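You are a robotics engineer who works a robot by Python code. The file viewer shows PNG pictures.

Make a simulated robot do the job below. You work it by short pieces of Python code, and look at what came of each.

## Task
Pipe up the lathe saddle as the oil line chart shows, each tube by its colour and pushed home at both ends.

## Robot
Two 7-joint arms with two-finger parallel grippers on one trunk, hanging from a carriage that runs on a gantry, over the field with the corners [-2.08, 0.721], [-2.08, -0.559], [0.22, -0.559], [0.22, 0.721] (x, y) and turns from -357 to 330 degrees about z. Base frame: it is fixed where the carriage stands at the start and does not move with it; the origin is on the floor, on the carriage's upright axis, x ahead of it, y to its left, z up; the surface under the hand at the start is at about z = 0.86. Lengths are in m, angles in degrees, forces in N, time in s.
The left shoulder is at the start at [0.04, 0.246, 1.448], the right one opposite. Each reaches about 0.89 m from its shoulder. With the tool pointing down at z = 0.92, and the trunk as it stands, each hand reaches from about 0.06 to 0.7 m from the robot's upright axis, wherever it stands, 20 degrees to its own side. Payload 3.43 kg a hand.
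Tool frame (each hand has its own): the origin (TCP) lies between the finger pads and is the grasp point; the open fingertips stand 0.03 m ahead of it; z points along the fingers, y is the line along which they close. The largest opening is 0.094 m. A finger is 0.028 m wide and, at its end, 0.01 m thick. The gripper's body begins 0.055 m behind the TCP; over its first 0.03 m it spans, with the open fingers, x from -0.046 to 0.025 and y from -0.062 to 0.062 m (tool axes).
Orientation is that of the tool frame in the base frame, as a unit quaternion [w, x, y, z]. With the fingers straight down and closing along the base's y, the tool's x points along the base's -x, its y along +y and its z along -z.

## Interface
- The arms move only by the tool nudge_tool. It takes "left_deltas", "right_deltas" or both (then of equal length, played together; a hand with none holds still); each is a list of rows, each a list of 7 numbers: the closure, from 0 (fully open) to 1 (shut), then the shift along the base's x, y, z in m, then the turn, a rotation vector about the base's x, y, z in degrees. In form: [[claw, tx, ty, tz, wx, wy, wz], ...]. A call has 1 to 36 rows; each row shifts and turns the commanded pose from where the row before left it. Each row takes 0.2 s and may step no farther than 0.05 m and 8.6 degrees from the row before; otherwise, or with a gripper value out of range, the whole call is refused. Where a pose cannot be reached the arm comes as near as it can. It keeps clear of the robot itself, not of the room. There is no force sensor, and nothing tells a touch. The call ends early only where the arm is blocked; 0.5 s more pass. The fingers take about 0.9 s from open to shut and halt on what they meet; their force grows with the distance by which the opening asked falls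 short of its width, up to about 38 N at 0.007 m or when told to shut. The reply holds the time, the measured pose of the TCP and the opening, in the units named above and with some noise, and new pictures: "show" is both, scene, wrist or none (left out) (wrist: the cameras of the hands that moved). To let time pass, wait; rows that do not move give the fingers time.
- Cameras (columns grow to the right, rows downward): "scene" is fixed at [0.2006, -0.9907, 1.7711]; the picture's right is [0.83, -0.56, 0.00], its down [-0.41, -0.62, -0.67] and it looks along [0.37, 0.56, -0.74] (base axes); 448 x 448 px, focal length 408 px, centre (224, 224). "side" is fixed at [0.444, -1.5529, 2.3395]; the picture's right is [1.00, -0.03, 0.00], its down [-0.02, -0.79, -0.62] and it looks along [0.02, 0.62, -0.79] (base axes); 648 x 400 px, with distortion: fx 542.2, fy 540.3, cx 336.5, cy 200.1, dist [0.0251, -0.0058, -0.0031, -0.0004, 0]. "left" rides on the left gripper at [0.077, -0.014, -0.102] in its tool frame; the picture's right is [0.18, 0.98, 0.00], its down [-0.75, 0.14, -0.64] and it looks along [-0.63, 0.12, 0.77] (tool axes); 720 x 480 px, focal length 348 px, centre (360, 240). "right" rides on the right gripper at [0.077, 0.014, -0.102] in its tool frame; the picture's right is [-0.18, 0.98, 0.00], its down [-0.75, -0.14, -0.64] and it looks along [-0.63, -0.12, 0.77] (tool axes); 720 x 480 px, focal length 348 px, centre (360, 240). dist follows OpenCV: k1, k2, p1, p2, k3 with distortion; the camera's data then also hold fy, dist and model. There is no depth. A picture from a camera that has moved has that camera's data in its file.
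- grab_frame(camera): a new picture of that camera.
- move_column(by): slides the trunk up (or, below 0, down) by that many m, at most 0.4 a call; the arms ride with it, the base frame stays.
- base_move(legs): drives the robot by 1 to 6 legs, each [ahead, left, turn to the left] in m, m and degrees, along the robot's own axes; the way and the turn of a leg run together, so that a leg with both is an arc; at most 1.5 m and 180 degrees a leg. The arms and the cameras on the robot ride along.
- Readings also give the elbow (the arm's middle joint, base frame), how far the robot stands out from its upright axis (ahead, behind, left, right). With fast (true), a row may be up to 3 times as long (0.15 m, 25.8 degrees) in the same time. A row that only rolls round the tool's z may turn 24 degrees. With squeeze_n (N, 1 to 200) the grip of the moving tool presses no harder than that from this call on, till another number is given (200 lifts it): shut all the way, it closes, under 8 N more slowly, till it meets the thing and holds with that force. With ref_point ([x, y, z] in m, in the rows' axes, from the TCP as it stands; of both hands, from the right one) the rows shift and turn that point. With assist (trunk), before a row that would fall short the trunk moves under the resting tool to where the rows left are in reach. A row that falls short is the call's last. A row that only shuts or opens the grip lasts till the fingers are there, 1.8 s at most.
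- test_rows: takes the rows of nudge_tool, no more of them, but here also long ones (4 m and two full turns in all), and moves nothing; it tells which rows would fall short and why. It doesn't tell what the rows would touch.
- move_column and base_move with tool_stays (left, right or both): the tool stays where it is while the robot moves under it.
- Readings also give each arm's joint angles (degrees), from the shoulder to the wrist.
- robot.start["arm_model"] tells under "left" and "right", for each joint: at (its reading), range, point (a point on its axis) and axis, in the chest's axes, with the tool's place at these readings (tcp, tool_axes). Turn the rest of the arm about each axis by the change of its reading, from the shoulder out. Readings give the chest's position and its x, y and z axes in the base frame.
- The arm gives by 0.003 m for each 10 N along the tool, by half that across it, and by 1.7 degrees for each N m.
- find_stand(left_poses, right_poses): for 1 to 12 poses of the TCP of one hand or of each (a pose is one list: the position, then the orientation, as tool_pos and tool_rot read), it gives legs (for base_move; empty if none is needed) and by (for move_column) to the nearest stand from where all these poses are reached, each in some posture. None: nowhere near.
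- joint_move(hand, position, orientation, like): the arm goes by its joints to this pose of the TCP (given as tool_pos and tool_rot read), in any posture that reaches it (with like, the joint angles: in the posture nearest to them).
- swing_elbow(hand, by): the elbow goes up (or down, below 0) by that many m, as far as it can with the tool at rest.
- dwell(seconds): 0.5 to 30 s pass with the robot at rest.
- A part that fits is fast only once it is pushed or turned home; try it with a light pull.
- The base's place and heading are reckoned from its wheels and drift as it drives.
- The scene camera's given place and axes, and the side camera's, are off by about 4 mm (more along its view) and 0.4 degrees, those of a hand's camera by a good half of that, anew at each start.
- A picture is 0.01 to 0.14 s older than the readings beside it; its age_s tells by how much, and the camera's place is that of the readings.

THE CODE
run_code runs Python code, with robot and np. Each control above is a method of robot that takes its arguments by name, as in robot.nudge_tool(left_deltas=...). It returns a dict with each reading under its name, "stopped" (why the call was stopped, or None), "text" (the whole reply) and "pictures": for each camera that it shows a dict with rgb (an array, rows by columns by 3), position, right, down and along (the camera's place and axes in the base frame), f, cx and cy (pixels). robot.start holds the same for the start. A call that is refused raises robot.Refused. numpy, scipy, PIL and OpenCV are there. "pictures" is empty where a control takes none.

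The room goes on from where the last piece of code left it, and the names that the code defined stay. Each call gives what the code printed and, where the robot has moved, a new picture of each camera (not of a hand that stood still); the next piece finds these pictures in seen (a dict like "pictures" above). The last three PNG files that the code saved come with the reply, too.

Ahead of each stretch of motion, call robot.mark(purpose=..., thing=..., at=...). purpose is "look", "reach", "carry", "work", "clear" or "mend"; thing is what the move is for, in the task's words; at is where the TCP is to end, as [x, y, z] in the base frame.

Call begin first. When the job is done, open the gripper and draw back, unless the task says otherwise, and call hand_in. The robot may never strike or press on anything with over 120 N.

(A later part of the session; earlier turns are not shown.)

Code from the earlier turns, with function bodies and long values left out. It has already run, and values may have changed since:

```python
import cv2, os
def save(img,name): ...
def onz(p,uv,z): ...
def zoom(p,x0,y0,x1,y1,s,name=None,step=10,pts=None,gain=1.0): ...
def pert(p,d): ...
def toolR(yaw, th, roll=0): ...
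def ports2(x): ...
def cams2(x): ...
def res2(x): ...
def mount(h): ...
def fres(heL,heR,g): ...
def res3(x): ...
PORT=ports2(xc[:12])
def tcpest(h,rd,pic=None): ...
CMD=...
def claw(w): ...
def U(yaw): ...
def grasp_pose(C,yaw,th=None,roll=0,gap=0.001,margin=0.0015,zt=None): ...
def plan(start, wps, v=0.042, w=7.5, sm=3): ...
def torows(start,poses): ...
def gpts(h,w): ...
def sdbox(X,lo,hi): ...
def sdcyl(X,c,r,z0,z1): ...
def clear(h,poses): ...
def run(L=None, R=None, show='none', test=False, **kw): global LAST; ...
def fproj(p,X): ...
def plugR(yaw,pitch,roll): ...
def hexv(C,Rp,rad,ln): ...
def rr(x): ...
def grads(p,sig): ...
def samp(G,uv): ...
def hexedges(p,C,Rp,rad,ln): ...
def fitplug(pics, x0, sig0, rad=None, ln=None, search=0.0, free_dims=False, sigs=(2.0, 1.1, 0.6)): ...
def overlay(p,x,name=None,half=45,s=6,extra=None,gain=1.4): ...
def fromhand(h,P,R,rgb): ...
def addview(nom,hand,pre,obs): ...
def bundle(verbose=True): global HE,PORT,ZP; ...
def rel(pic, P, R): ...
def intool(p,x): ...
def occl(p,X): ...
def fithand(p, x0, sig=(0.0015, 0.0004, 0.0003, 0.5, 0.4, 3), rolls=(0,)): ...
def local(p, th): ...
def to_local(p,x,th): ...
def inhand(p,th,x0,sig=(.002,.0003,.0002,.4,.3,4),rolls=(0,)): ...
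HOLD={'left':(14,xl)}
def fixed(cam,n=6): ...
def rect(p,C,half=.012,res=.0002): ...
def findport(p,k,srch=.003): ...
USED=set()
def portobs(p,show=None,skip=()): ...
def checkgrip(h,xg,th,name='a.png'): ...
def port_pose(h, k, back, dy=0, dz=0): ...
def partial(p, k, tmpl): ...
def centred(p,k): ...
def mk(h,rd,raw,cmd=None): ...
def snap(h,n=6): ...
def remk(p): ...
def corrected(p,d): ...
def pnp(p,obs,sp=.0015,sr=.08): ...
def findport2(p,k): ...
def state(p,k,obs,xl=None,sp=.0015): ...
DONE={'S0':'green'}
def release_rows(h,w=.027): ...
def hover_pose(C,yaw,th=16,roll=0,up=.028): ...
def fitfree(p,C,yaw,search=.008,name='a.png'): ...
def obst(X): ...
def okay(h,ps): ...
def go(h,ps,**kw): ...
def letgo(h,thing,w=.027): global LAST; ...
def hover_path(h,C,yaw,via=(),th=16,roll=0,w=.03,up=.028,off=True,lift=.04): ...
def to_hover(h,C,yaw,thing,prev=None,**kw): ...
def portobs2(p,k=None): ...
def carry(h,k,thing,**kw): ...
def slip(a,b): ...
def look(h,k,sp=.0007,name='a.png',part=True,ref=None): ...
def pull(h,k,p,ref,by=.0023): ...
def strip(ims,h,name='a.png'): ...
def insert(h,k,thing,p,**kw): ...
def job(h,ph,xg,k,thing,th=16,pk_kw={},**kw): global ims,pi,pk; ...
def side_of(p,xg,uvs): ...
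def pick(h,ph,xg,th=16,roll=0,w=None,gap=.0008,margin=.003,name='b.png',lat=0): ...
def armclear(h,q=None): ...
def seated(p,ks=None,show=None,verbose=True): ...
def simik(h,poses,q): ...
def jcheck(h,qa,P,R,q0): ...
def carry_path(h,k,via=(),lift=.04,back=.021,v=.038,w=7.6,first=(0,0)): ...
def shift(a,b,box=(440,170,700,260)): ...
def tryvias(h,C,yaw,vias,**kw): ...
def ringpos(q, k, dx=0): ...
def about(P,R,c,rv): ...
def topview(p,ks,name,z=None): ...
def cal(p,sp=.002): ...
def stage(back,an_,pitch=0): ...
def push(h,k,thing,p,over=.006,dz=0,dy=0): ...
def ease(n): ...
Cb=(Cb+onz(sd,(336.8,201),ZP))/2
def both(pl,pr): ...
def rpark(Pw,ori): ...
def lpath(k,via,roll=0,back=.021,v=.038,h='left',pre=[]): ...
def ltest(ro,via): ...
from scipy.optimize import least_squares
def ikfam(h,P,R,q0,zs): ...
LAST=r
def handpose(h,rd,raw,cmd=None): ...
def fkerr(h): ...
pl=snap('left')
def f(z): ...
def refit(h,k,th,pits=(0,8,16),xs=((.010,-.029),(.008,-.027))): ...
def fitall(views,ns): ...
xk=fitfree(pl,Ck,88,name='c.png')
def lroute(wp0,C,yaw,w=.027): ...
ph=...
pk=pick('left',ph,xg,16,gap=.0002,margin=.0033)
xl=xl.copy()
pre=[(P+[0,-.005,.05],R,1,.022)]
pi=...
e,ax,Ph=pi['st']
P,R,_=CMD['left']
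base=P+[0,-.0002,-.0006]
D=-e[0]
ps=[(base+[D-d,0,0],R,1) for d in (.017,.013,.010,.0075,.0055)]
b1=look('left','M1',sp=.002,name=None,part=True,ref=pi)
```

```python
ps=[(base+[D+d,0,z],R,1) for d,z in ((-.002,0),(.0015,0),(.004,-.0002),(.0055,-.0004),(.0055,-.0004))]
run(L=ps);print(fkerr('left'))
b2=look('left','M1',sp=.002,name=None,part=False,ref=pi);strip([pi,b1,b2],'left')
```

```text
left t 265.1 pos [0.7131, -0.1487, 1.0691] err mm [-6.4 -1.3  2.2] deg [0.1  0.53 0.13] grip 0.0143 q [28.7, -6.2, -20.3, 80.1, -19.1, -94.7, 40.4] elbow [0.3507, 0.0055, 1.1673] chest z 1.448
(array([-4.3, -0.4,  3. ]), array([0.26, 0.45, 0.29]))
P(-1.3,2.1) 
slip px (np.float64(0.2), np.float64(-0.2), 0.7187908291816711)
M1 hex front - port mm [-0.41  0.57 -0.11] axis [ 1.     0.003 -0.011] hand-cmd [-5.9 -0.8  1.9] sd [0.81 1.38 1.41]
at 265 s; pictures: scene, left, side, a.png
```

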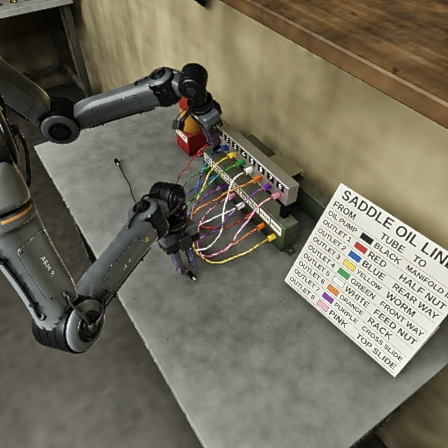

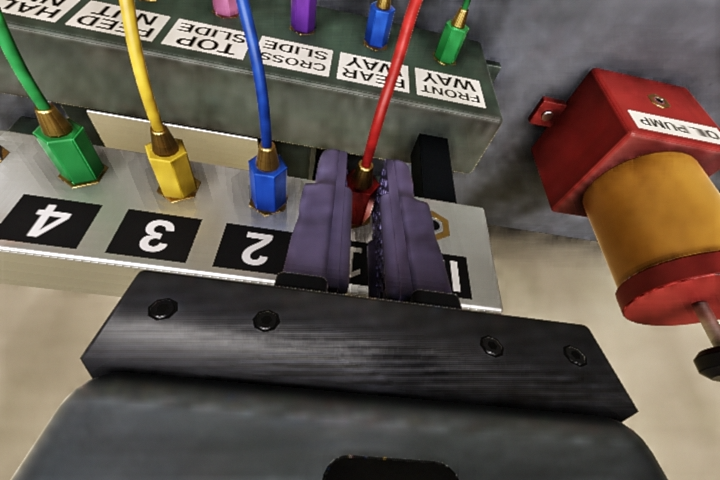

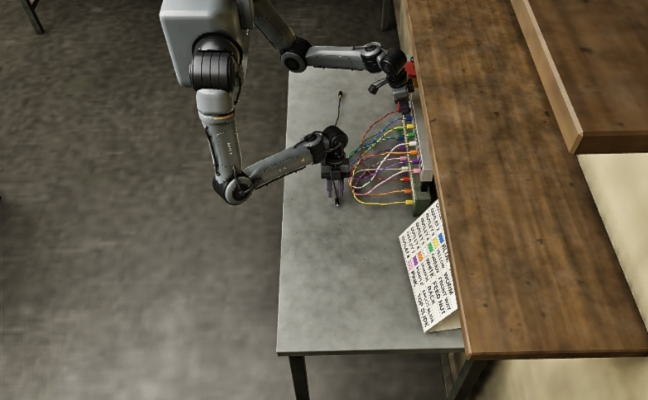

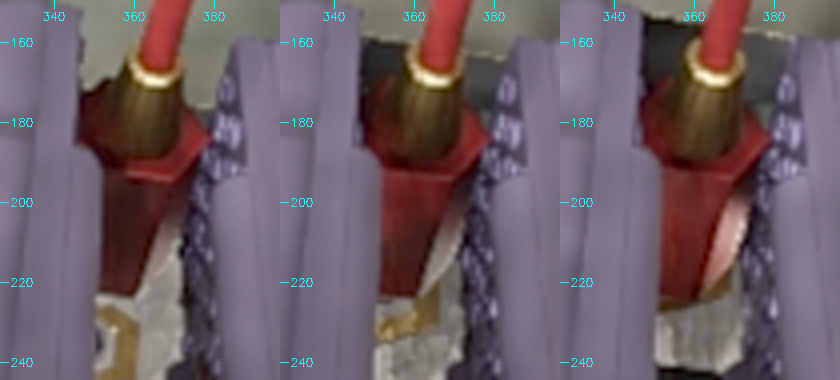

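```python
b3=pull('left','M1',b2,pi);strip([b1,b2,b3],'left')
for th in (16,18,20,22,25):
    g,gr=grasp_pose([PORT['P'][0]-.011,PORT['P'][1],PORT['P'][2]],0,th,gap=.0004,margin=.003,zt=PORT['P'][2]-.007)
    print(th,g.round(4),clear('left',[(g,gr,1)]),clear('left',[(g,gr,claw(.027))]))
zoom(pi,510,70,720,400,3,'b.png',step=20)
```

```text
left t 265.8 pos [0.7127, -0.1485, 1.0687] err mm [ 1.4 -1.1  1.8] deg [-0.02 -0.28  0.11] grip 0.0143 q [27.7, -5.7, -20.8, 81.5, -19.0, -94.2, 40.6] elbow [0.3439, 0.0067, 1.1591] chest z 1.4485
fk err (array([ 0.1, -0.4,  2. ]), array([ 0.04, -0.29,  0.17]))
P(2.5,-1.7) 
slip px (np.float64(0.2), np.float64(-0.4), 0.6224190592765808)
M1 hex front - port mm [-0.89  0.08  0.31] axis [1.    0.002 0.003] hand-cmd [ 1.6 -1.2  2. ] sd [0.81 1.38 1.41]
16 [0.7048 0.0815 0.9203] {'table': (0.0285, 0), 'pump': (0.004, 0)} {'table': (0.0285, 0), 'pump': (0.004, 0)}
18 [0.7039 0.0815 0.9204] {'table': (0.0285, 0), 'pump': (0.004, 0)} {'table': (0.0285, 0), 'pump': (0.004, 0)}
20 [0.7031 0.0815 0.9206] {'table': (0.0285, 0), 'pump': (0.004, 0)} {'table': (0.0285, 0), 'pump': (0.004, 0)}
22 [0.7023 0.0815 0.9206] {'table': (0.0285, 0), 'pump': (0.004, 0)} {'table': (0.0285, 0), 'pump': (0.004, 0)}
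25 [0.7011 0.0815 0.9207] {'table': (0.0285, 0), 'pump': (0.004, 0)} {'table': (0.0285, 0), 'pump': (0.004, 0)}
at 266 s; pictures: scene, right, side, a.png, b.png
```

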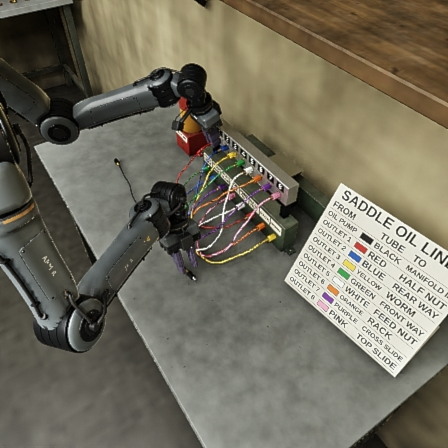

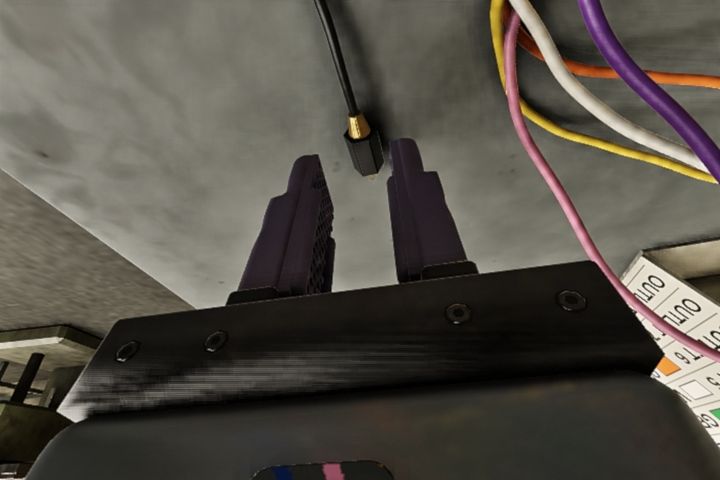

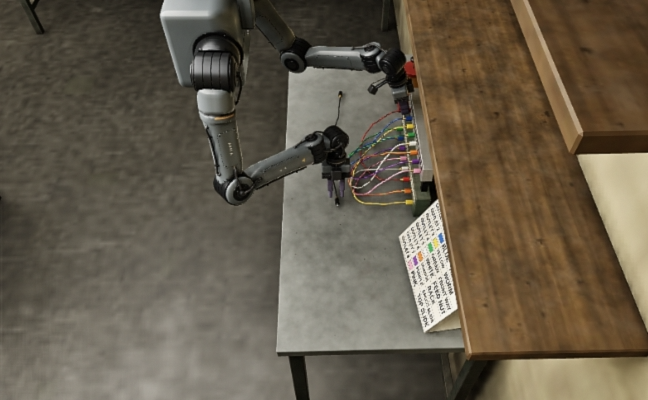

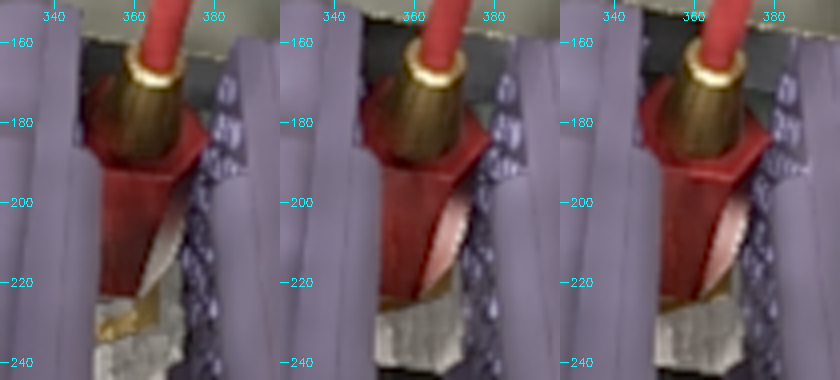

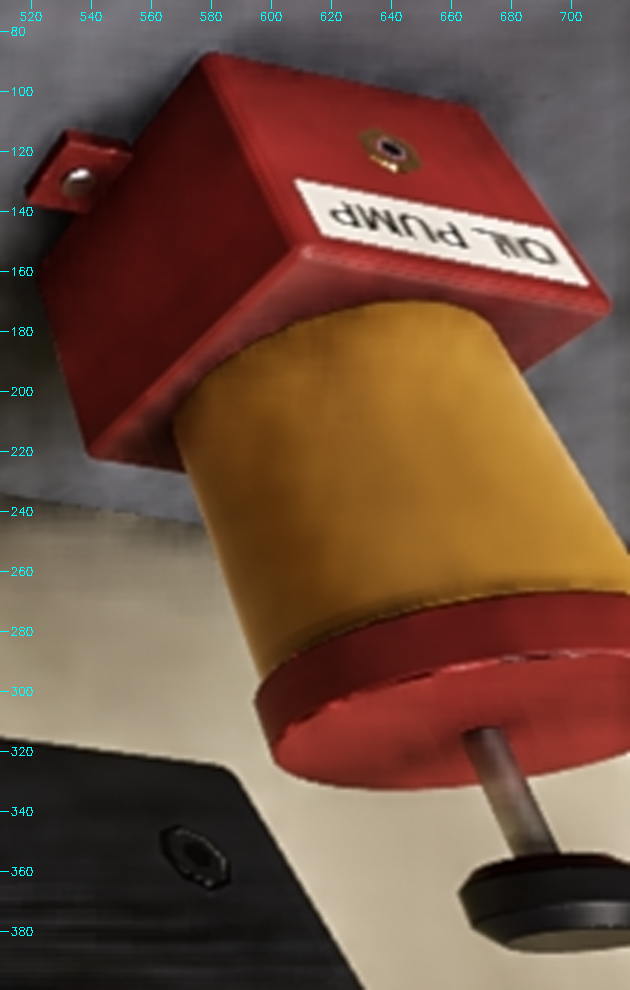

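```python
USED.add('M1');DONE['M1']='red tube'
d,_=pnp(pi,pi['obs'],.002);pc=pert(pi,d)
def onpl(p,uv,axis,val):
    o=p['position'];r_=onz(p,uv,0.0)-o;return o+r_*(val-o[axis])/r_[axis]
c1=onpl(pc,(609,152),0,.7305);c2=onpl(pc,(713,172),0,.7305);zt=(c1[2]+c2[2])/2;print(c1,c2,onz(pc,(538,221),zt))
base_=np.array([onz(pc,uv,zt) for uv in [(568,210),(575,195),(590,183),(610,174),(630,170),(650,169.5),(665,172),(674,179)]])
s=least_squares(lambda c:np.hypot(base_[:,0]-c[0],base_[:,1]-c[1])-c[2],[.775,.08,.037]);print('cyl',s.x,'front',s.x[0]-s.x[2])
cx,cy,rr=s.x
for r_ in (rr+.001,rr+.003,rr+.005):
    def f(z): 
        X=np.array([[cx+r_*np.cos(a),cy+r_*np.sin(a),z[0]] for a in np.radians(np.arange(0,360,1))]);u=fproj(pc,X)
        return [np.linalg.norm(u-np.array(q),axis=1).min() for q in [(600,315),(612,303),(640,293),(680,288),(710,286),(620,330),(650,332),(690,329)]]
    s2=least_squares(f,[1.04],diff_step=1e-3);print(r_,s2.x,s2.fun.round(1))
xk=fitfree(ph,xk[:3],xk[3],name='c.png')
for via in ([([.62,-.09,1.115],(15,18,0)),([.52,.05,1.03],(62,22,-10))],[([.63,-.10,1.11],(12,20,-3)),([.52,.06,1.01],(66,22,-8))]):
    ps,hov=hover_path('left',xk[:3],xk[3],via=via,th=20,w=.027)
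    print(len(ps),clear('left',ps),robot.test_rows(left_deltas=torows(CMD['left'],ps+[(hov-[0,0,.028],ps[-1][1],0.7)]))['text'][:250])
```

```text
[0.7305 0.0354 0.9433] [0.7305 0.1226 0.9435] [0.8164 0.0354 0.9434]
cyl [0.7747 0.0808 0.0374] front 0.7373024240264471
0.038361914939899856 [1.0421] [3.4 3.7 2.6 0.7 0.4 1.8 2.6 4.8]
0.04036191493989986 [1.0427] [1.2 2.9 2.3 1.1 1.2 0.2 1.2 3.2]
0.04236191493989985 [1.0432] [0.8 2.1 1.7 1.4 1.9 1.6 0.3 1.7]
plug [ 0.5037  0.1454  0.8661 84.3908  0.0337 -0.611 ] 1.49
17 {'table': (0.029, 16), 'manif': (0.0112, 0)} every row is in reach
17 {'table': (0.029, 16), 'manif': (0.0111, 0)} every row is in reach
at 266 s; pictures: scene, side, c.png
```

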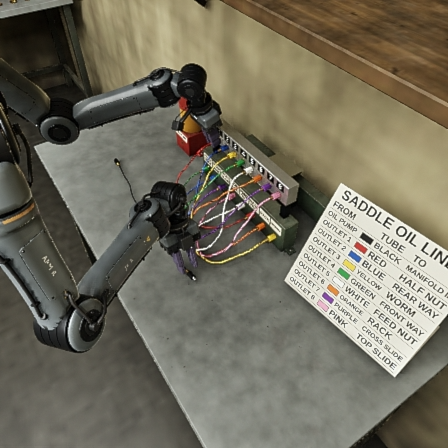

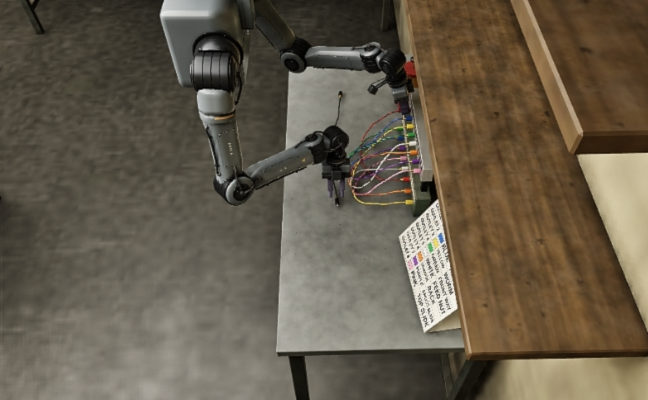

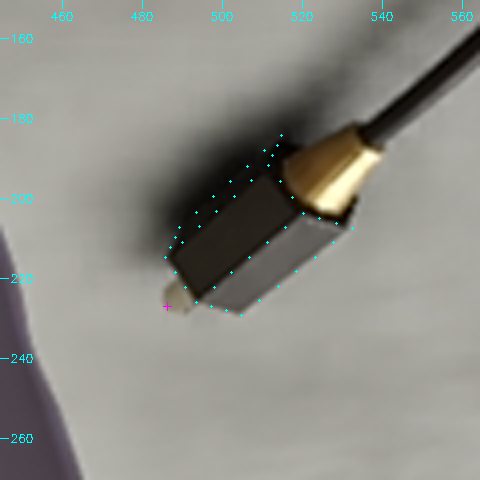

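```python
ph=to_hover('left',xk[:3],xk[3],'black tube',prev='red tube',via=[([.62,-.09,1.115],(15,18,0)),([.52,.05,1.03],(62,22,-10))],th=19,w=.027)
print('out of reach' in LAST['text'],fkerr('left'),fkerr('right'))
xg=fitfree(ph,xk[:3],xk[3])
phb=snap('right');xgb=fitfree(phb,Cb,-86,name='b.png')
print(ph['P']-ph['cmd'][0],phb['P']-phb['cmd'][0])
```

```text
17 rows {'table': (0.029, 16), 'manif': (0.0112, 0)} 
opened 0.0274 t 266.5
left t 270.3 pos [0.5008, 0.126, 0.9243] err mm [-1.1 -1.5  3.3] deg [0.16 0.17 0.13] grip 0.0274 q [-7.7, 22.5, -16.3, 104.4, 5.0, -94.9, 98.9] elbow [0.1484, 0.1741, 1.1311] chest z 1.4478
False (array([-1.4, -1.4,  2.5]), array([0.23, 0.05, 0.08])) (array([-1.3,  2.3,  0.7]), array([-0.24,  0.11, -0.28]))
plug [ 0.5033  0.1464  0.8661 85.1648 -0.1288  0.4709] 1.6
plug [  0.477   -0.4088   0.8661 -86.3811  -0.1971   2.1664] 1.62
[-0.0013 -0.0016  0.0028] [-0.0015  0.0023  0.001 ]
at 270 s; pictures: scene, left, side, a.png, b.png
```

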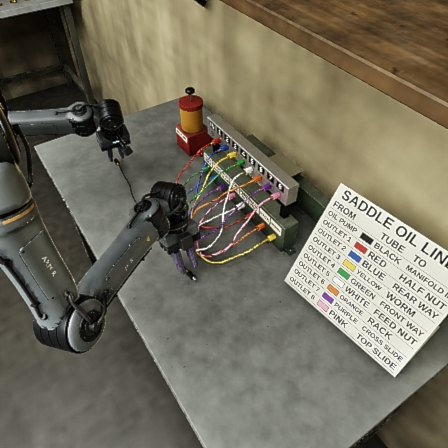

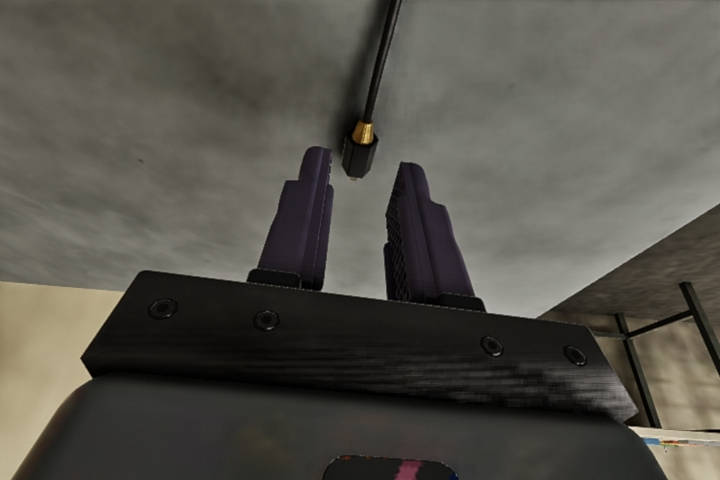

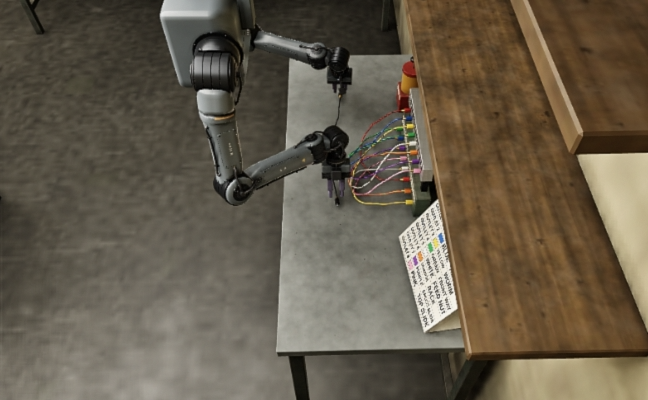

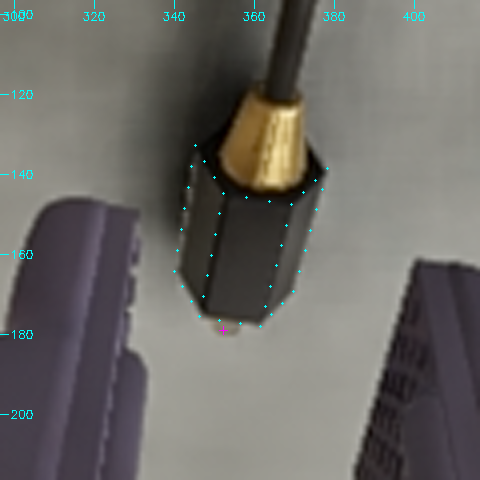

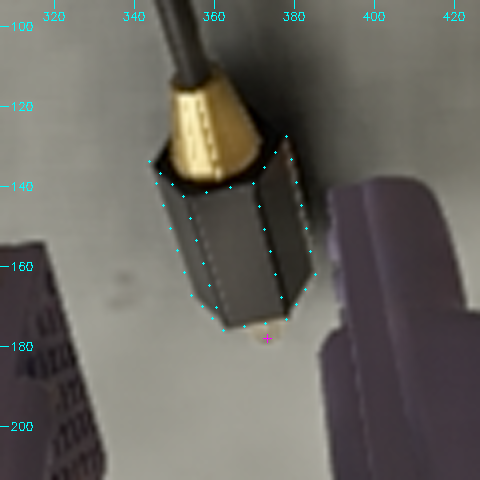

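```python
def pickps(h,ph,xg,th,gap,margin):
    g,gr=grasp_pose(xg[:3],xg[3],th,gap=gap,margin=margin);g,gr=rel(ph,g,gr);cw=CMD[h][2]
    return plan(CMD[h],[(g+[0,0,.018],gr,cw),(g,gr,cw)],v=0.011,sm=2),g,gr
pl_,gl,grl=pickps('left',ph,xg,19,.0006,.0034);pr_,gr_,grr=pickps('right',phb,xgb,16,.0004,.003)
n=max(len(pl_),len(pr_));pl_+=[pl_[-1]]*(n-len(pl_));pr_+=[pr_[-1]]*(n-len(pr_))
pl_+=[(gl,grl,1.)];pr_+=[(gr_,grr,1.)]
t=both(pl_,pr_);print(t,clear('left',pl_),clear('right',pr_))
if t.startswith('every'):
    robot.mark(purpose='reach',thing='black tube',at=[float(a) for a in gl])
    run(L=pl_,R=pr_);print(fkerr('left'),fkerr('right'))
    pkl=checkgrip('left',xg,19,'a.png');pkr=checkgrip('right',xgb,16,'b.png')
```

```text
every row is in reach {'table': (-0.0022, 3)} {'table': (-0.0006, 4)}
left t 272.2 pos [0.5043, 0.1312, 0.8938] err mm [ 1.  -1.4  4. ] deg [ 0.23  0.01 -0.18] grip 0.0141 q [-6.9, 21.9, -17.1, 98.8, 5.6, -90.2, 99.3] elbow [0.1574, 0.1734, 1.1304] chest z 1.4478
right t 272.2 pos [0.477, -0.3958, 0.8935] err mm [-0.6  1.5  2.4] deg [-0.43  0.08 -0.6 ] grip 0.0143 q [-2.7, 19.7, -34.6, 100.6, 7.6, -95.9, 114.9] elbow [0.1714, -0.5402, 1.1236] chest z 1.4478
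(array([ 0.2, -1.8,  3.5]), array([ 0.2 , -0.1 , -0.13])) (array([-1. ,  2.2,  1.8]), array([-0.35, -0.  , -0.46]))
before closing [ 15.1    2.04 -27.47   0.2   -0.37   0.47]
in hand [ 16.    -0.04 -27.46  -0.32  -0.56  -0.84] 1.5 margin mm 4.0 axis above low corner 5.5
before closing [ 13.56  -0.41 -27.08   0.6   -0.56   2.24]
in hand [ 13.28  -0.09 -27.1   -0.24  -0.65   2.35] 1.38 margin mm 2.6 axis above low corner 5.6
at 272 s; pictures: scene, right, left, side, a.png, b.png
```

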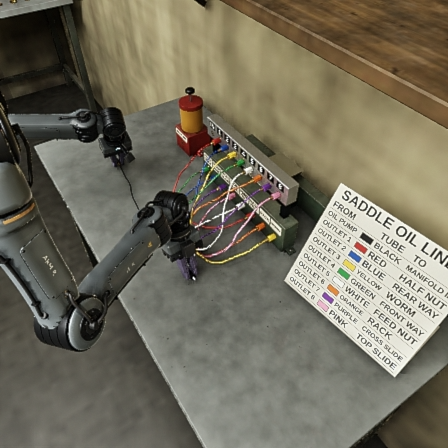

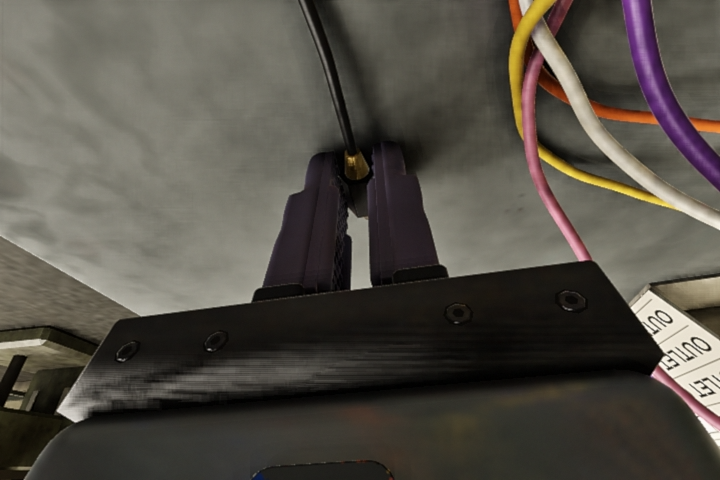

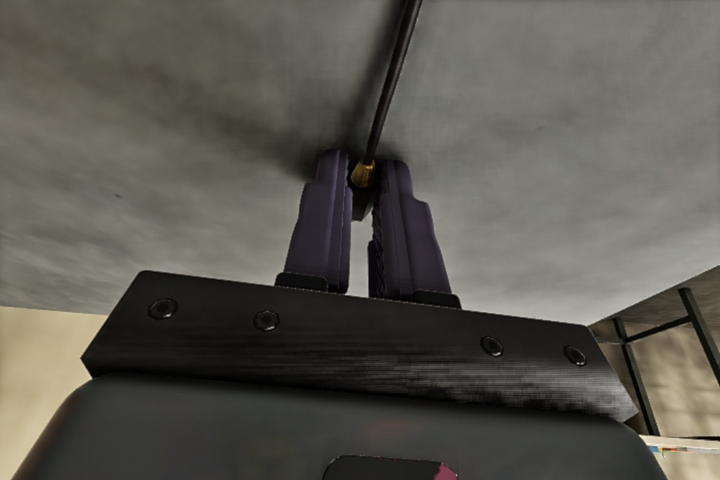

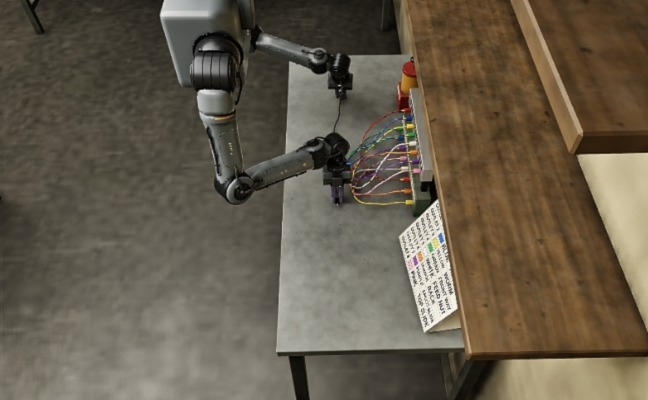

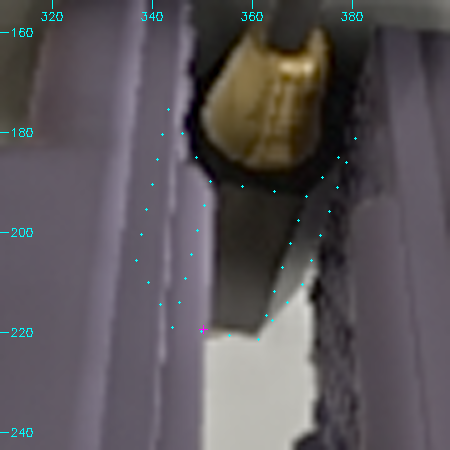

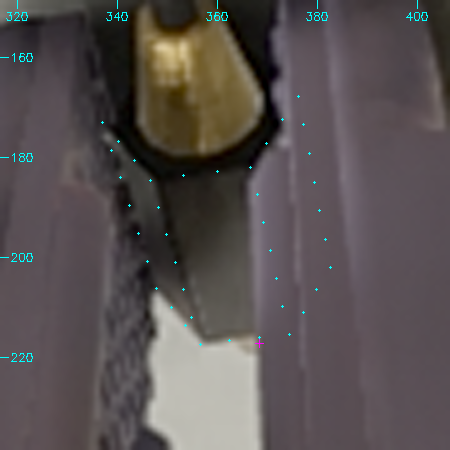

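```python
def blackpaths(viaR,viaL,vL=.021):
    P,R,_=CMD['right'];pr,ppr=lpath('MIN',viaR,0,h='right',pre=[(P+[0,.012,.05],R,1,.022)])
    pr=[(p+np.array([.0005,-.0012,-.0005])*min(1,(i+1)/10),r_,c) for i,(p,r_,c) in enumerate(pr)]
    P,R,_=CMD['left'];pp,pR=port_pose('left','P',.021);pp=pp+[0,.0013,-.0015]
    wps=[(P+[0,-.003,.03],R,1,.011)]+[(np.array(a[0],float),toolR(*a[1]),1) for a in viaL]+[(pp+[-.016,0,.003],pR,1),(pp,pR,1,.01)]
    pl=plan(CMD['left'],wps,v=vL,w=6.5)
    return pl,pr,pp,ppr
viaL=[([.545,.105,.945],(52,19,0)),([.62,.084,.935],(10,19,0))]
for viaR in ([([.47,-.32,1.03],(-62,22,6)),([.55,-.19,1.10],(-24,22,4)),([.645,-.112,1.10],(-3,18,0))],
             [([.48,-.31,1.03],(-60,22,8)),([.57,-.18,1.10],(-22,22,6)),([.655,-.112,1.095],(-2,17,0))],
             [([.47,-.32,1.03],(-62,20,0)),([.55,-.19,1.10],(-24,24,-5)),([.645,-.112,1.10],(-3,18,-2))]):
    pl_,pr_,ppl,ppr=blackpaths(viaR,viaL)
    n=max(len(pl_),len(pr_));A=pl_+[pl_[-1]]*(n-len(pl_));B=pr_+[pr_[-1]]*(n-len(pr_))
    print(len(pl_),len(pr_),clear('left',pl_),clear('right',pr_),both(A+[(A[-1][0]+[.028,0,0],A[-1][1],1)],B+[(B[-1][0]+[.028,0,0],B[-1][1],1)])[:300])
print([round(float(np.linalg.norm(a_[0]-b_[0])),3) for a_,b_ in zip(A,B)])
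```

```text
21 19 {'table': (0.0007, 0), 'pump': (0.0259, 20)} {'table': (0.005, 0), 'manif': (0.0238, 18)} every row is in reach
21 19 {'table': (0.0007, 0), 'pump': (0.0259, 20)} {'table': (0.0049, 0), 'manif': (0.0238, 18)} every row is in reach
21 19 {'table': (0.0007, 0), 'pump': (0.0259, 20)} {'table': (0.005, 0), 'manif': (0.0238, 18)} right hand would fall short: row 8, 9, 10, 11 (row 8: joint 6 at its end (1 is at the shoulder); short by 0.029 m and 7.0 degrees; another posture of the arm reaches the last pose; with assist the robot looks for a place from which the rows are in reach)
[0.529, 0.525, 0.518, 0.504, 0.485, 0.465, 0.444, 0.419, 0.393, 0.37, 0.349, 0.329, 0.308, 0.287, 0.268, 0.254, 0.247, 0.244, 0.243, 0.244, 0.244]
at 272 s; pictures: scene, side
```

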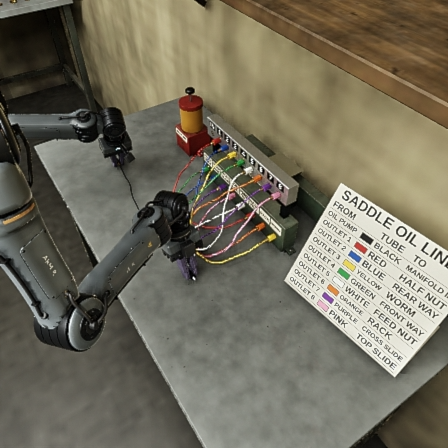

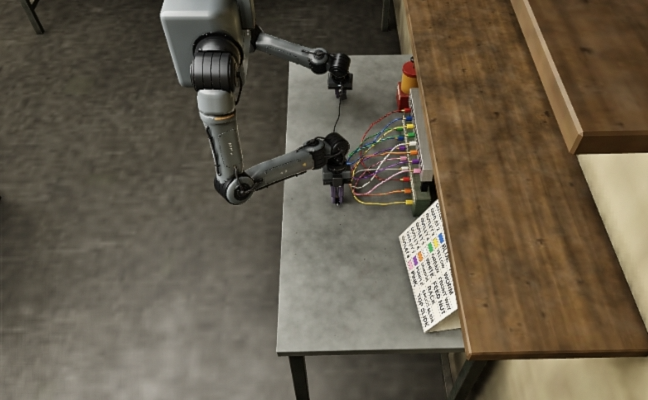

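```python
pl_,pr_,ppl,ppr=blackpaths([([.47,-.32,1.03],(-62,22,6)),([.55,-.19,1.10],(-24,22,4)),([.645,-.112,1.10],(-3,18,0))],viaL)
robot.mark(purpose='carry',thing='black tube',at=[float(a) for a in ppl])
run(L=pl_,R=pr_);print('out of reach' in LAST['text'],fkerr('left'),fkerr('right'))
pil=look('left','P',name='a.png',sp=.001);pir=look('right','MIN',name='b.png',sp=.001)
```

```text
left t 277.5 pos [0.6799, 0.0811, 0.9236] err mm [-1.3 -1.6  3.6] deg [ 0.04 -0.36  0.08] grip 0.0141 q [14.0, 15.2, -6.5, 78.6, -37.4, -66.3, 43.9] elbow [0.2735, 0.1333, 1.1364] chest z 1.4478
right t 277.5 pos [0.693, -0.1087, 1.0698] err mm [-1.9  1.3  0.9] deg [-0.21 -0.48 -0.46] grip 0.0143 q [35.5, -13.6, -34.7, 68.0, -20.2, -90.9, 57.2] elbow [0.372, -0.3449, 1.1981] chest z 1.4478
False (array([-0.5, -0.8,  3. ]), array([-0.03, -0.39,  0.27])) (array([-1.7,  1.8,  1.1]), array([-0.12, -0.42, -0.4 ]))

target port (-1.6,1.0) c0.40
in hand [ 14.96   0.42 -27.46   0.13  -0.39   1.3 ] 1.15
P hex front - port mm [-22.5    1.61   1.11] axis [1.    0.009 0.007] hand-cmd [-1.1 -0.   2.5] sd [0.87 0.39 0.62]

target port (0.6,0.2) c0.21
in hand [ 12.56   0.02 -27.06  -0.3   -0.49  -1.76] 1.23
MIN hex front - port mm [-22.54  -0.04   1.31] axis [ 1.    -0.007  0.009] hand-cmd [-1.9  1.4  1.1] sd [0.84 0.38 0.65]
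at 278 s; pictures: scene, right, left, side, a.png, b.png
```

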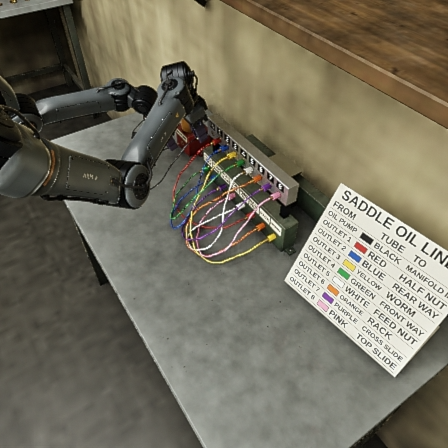

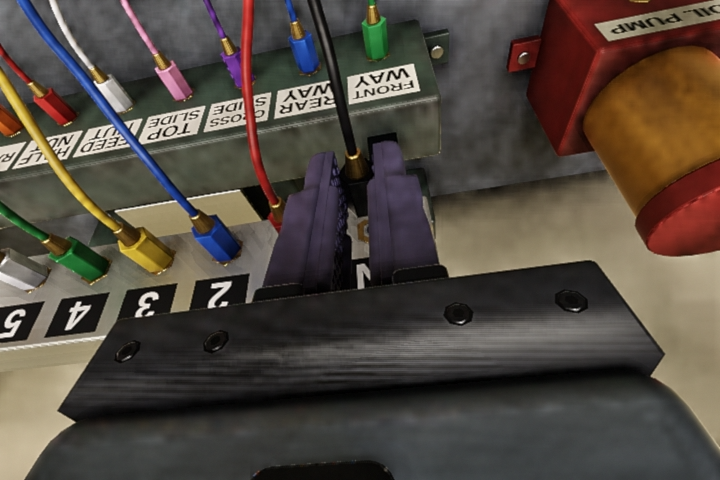

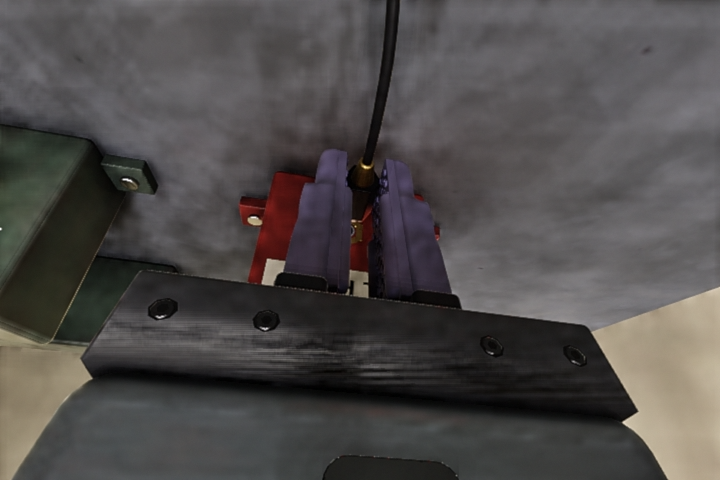

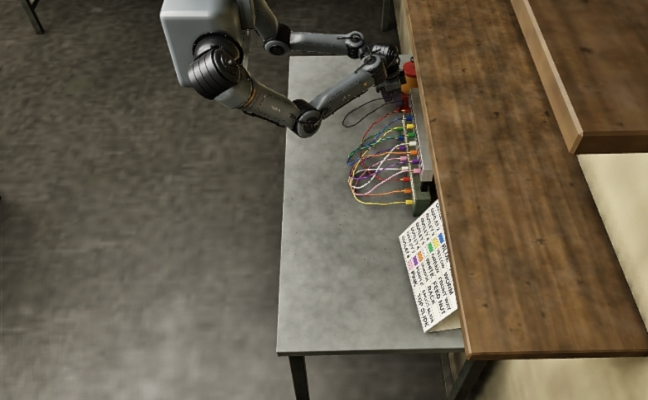

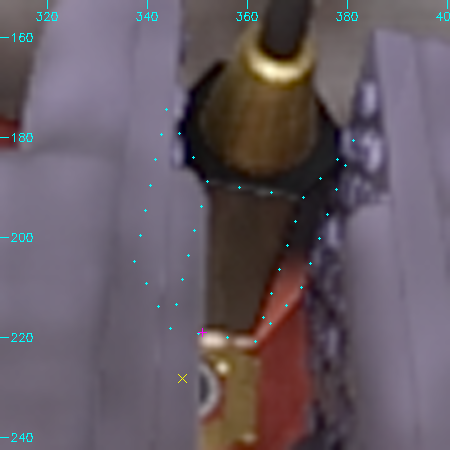

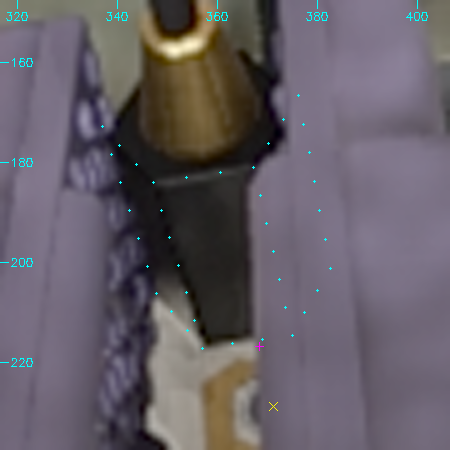

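```python
def rv(p,k,dy=0,dz=0):
    C=PORT[k];g=np.arange(.013,-.013,-.00006);Y,Z=np.meshgrid(g,g)
    W=np.c_[np.full(Y.size,C[0]),C[1]+Y.ravel(),C[2]+Z.ravel()];uv=fproj(p,W).reshape(*Y.shape,2).astype(np.float32)
    t=(255*(cv2.remap(p['rgb'].astype(np.float32),uv[...,0],uv[...,1],cv2.INTER_CUBIC).clip(0,255)/255)**.65).astype(np.uint8).copy()
    for m in range(-12,13,2):
        u=int((.013-m*.001)/.00006);cv2.line(t,(u,0),(u,8),(0,255,255),1);cv2.line(t,(0,u),(8,u),(0,255,255),1);cv2.putText(t,str(m),(u-6,20),0,.33,(0,255,255));cv2.putText(t,str(m),(10,u+4),0,.33,(0,255,255))
    c=(int((.013-dy)/.00006),int((.013-dz)/.00006))
    for r_ in (.0027,.0046):
        for an in range(0,360,15): cv2.circle(t,(int(c[0]+r_/.00006*np.cos(np.radians(an))),int(c[1]+r_/.00006*np.sin(np.radians(an)))),1,(0,255,0),-1)
    cv2.putText(t,k,(380,425),0,.5,(0,255,255));return t
save(np.vstack([np.hstack([rv(pil,'P'),rv(pi,'M1'),rv(pi,'P')]),np.hstack([rv(pir,'MIN'),rv(b2,'MIN'),rv(pl,'P')])]),'a.png')
```

```text
at 278 s; pictures: a.png
```

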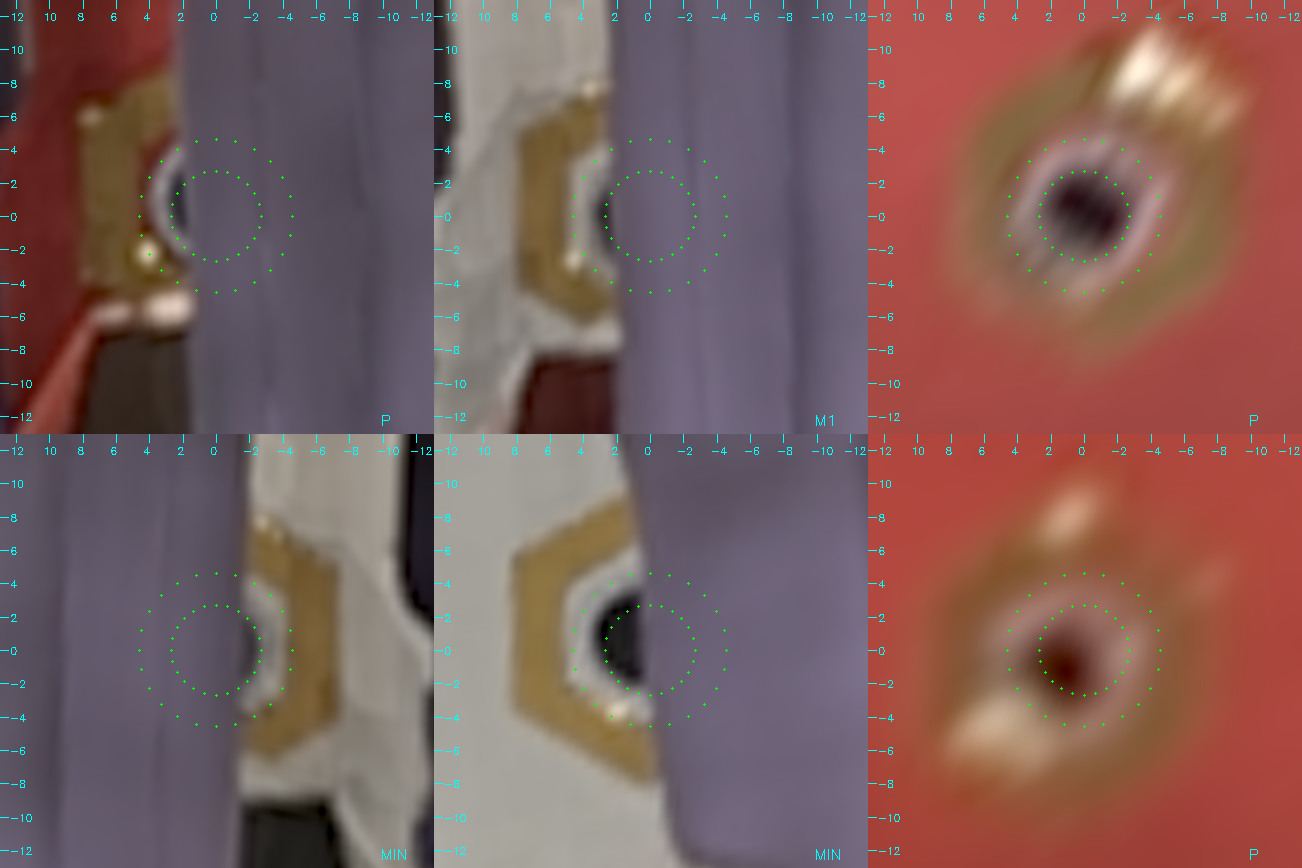

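```python
xl=HOLD['left'][1].copy();xl[1]=0;xl[3]=0;HOLD['left']=(19,xl)
pil['obs']={'P':(fproj(pil,PORT['P']+[0,.0001,.0009])[0],.5)};pil['st']=state(pil,'P',pil['obs'],None,.001)
print(HOLD)
INS={}
for h,p in (('left',pil),('right',pir)):
    e,ax,_=p['st'];tip=e+ax*.005;INS[h]=(CMD[h][0]+[0,-tip[1],-tip[2]+.0002],-e[0],CMD[h][1]);print(h,INS[h][:2])
mkps=lambda h,ds:[(INS[h][0]+[INS[h][1]+d,0,z],INS[h][2],1) for d,z in ds]
ds=[(-.0185,0),(-.0145,0),(-.011,0),(-.008,0),(-.0055,0)]
robot.mark(purpose='work',thing='black tube',at=[float(a) for a in INS['left'][0]+[INS['left'][1],0,0]])
run(L=mkps('left',ds),R=mkps('right',ds));print(fkerr('left'),fkerr('right'))
l1=look('left','P',sp=.002,name=None,part=False,ref=pil);r1=look('right','MIN',sp=.002,name=None,part=False,ref=pir)
strip([pil,l1],'left');os.replace('a.png','b.png');strip([pir,r1],'right')
```

```text
P hex front - port mm [-22.36  -0.09   1.09] axis [1.    0.01  0.007] hand-cmd [-1.  -1.6  2.4] sd [0.86 0.36 0.61]
{'left': (19, array([ 0.0155,  0.    , -0.0275,  0.    , -0.4764,  0.2342,  0.0081,  0.022 ])), 'right': (16, array([ 0.0129, -0.    , -0.0271, -0.2699, -0.5697,  0.2969,  0.0081,  0.022 ]))}
left (array([0.6812, 0.0827, 0.9191]), np.float64(0.022359645726811928))
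right (array([ 0.6949, -0.1099,  1.0678]), np.float64(0.022538121437552405))
left t 278.9 pos [0.6966, 0.0816, 0.9211] err mm [-1.5 -1.1  2. ] deg [ 0.04 -0.25  0.08] grip 0.0141 q [17.0, 15.0, -7.8, 74.6, -36.1, -65.4, 42.8] elbow [0.2886, 0.1342, 1.1412] chest z 1.4476
right t 278.9 pos [0.7085, -0.1095, 1.0683] err mm [-3.4  0.4  0.5] deg [-0.13 -0.14 -0.21] grip 0.0143 q [38.3, -14.5, -33.8, 63.0, -19.8, -88.8, 56.1] elbow [0.3839, -0.3368, 1.2133] chest z 1.4476
(array([-1.5, -1.8,  2.3]), array([ 0.08, -0.25,  0.14])) (array([-2.5,  2.3,  0.5]), array([-0.25, -0.14, -0.26]))

slip px (np.float64(0.0), np.float64(0.8), 0.92249995470047)
P hex front - port mm [-5.6  -0.14  0.25] axis [1.    0.009 0.006] hand-cmd [-1.6 -1.7  2.5] sd [0. 0. 0.]

slip px (np.float64(0.0), np.float64(0.2), 0.9188754558563232)
MIN hex front - port mm [-6.64  0.63 -0.36] axis [ 1.    -0.005  0.004] hand-cmd [-3.   2.   0.7] sd [0. 0. 0.]
at 279 s; pictures: scene, right, left, side, b.png, a.png
```

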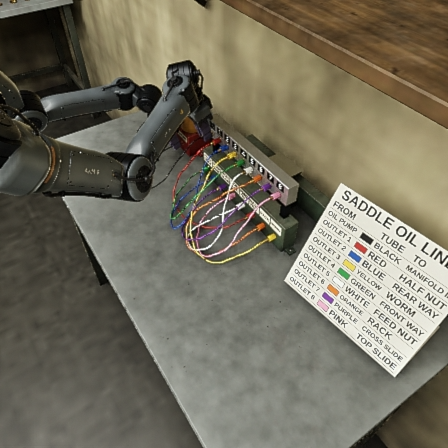

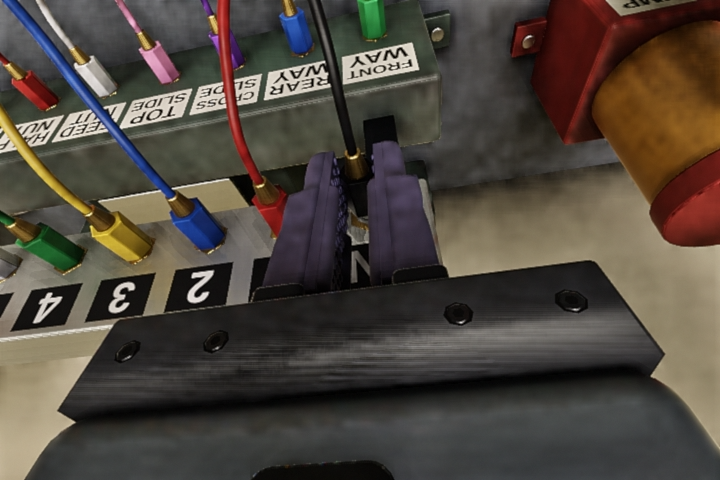

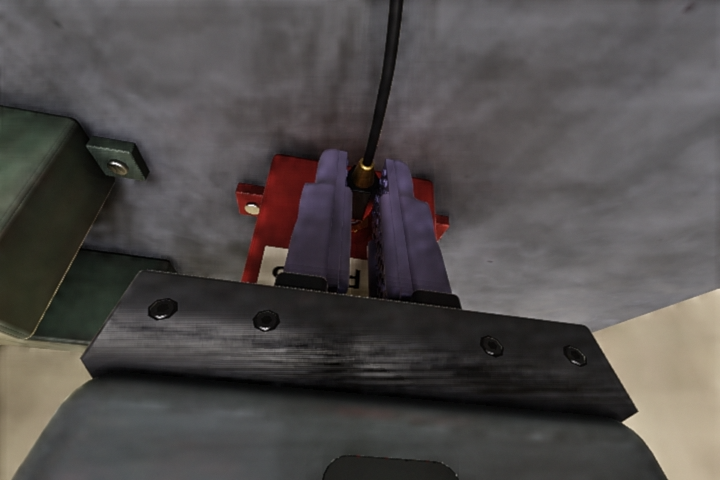

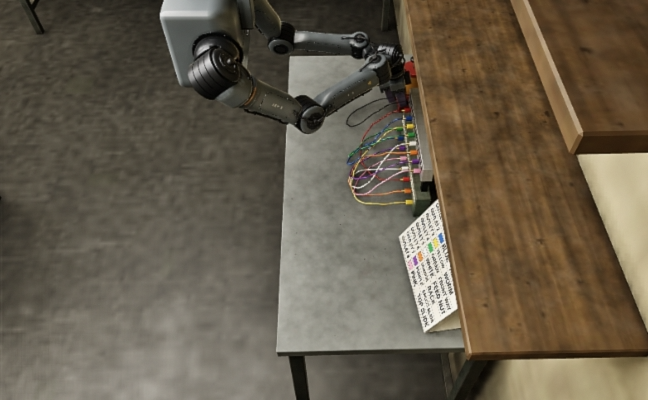

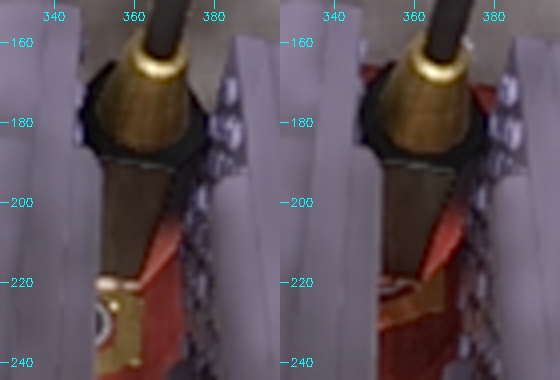

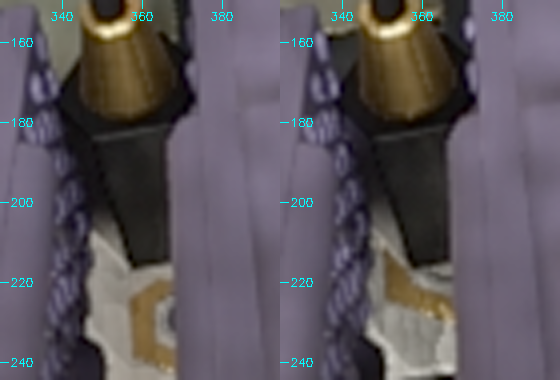

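```python
ds=[(-.002,0),(.0015,0),(.004,-.0002),(.006,-.0004),(.006,-.0004)]
run(L=mkps('left',ds),R=mkps('right',ds));print(fkerr('left'),fkerr('right'))
l2=look('left','P',sp=.002,name=None,part=False,ref=pil);r2=look('right','MIN',sp=.002,name=None,part=False,ref=pir)
strip([pil,l1,l2],'left');os.replace('a.png','b.png');strip([pir,r1,r2],'right')
```

```text
left t 279.9 pos [0.7039, 0.0815, 0.9209] err mm [-5.7 -1.2  2.2] deg [ 0.06  0.22 -0.03] grip 0.0141 q [18.8, 14.7, -7.9, 72.2, -35.9, -65.2, 42.2] elbow [0.2989, 0.1326, 1.1459] chest z 1.4488
right t 279.9 pos [0.7157, -0.1082, 1.0681] err mm [-7.7  1.7  0.7] deg [-0.34 -0.03 -0.36] grip 0.0143 q [40.0, -15.1, -33.3, 60.2, -19.5, -87.8, 55.5] elbow [0.3911, -0.3365, 1.2156] chest z 1.4488
(array([-4.1, -0.5,  4.3]), array([0.02, 0.08, 0.21])) (array([-5.1,  3. ,  3.1]), array([-0.36, -0.02, -0.24]))

slip px (np.float64(0.2), np.float64(0.2), 0.9073018431663513)
P hex front - port mm [1.8  0.66 0.45] axis [ 1.     0.009 -0.001] hand-cmd [-5.1 -0.9  3.4] sd [0. 0. 0.]

slip px (np.float64(0.0), np.float64(0.0), 0.848906397819519)
MIN hex front - port mm [1.31 1.24 0.83] axis [ 1.    -0.006  0.002] hand-cmd [-6.4  2.7  2.4] sd [0. 0. 0.]
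at 280 s; pictures: scene, right, left, side, b.png, a.png
```

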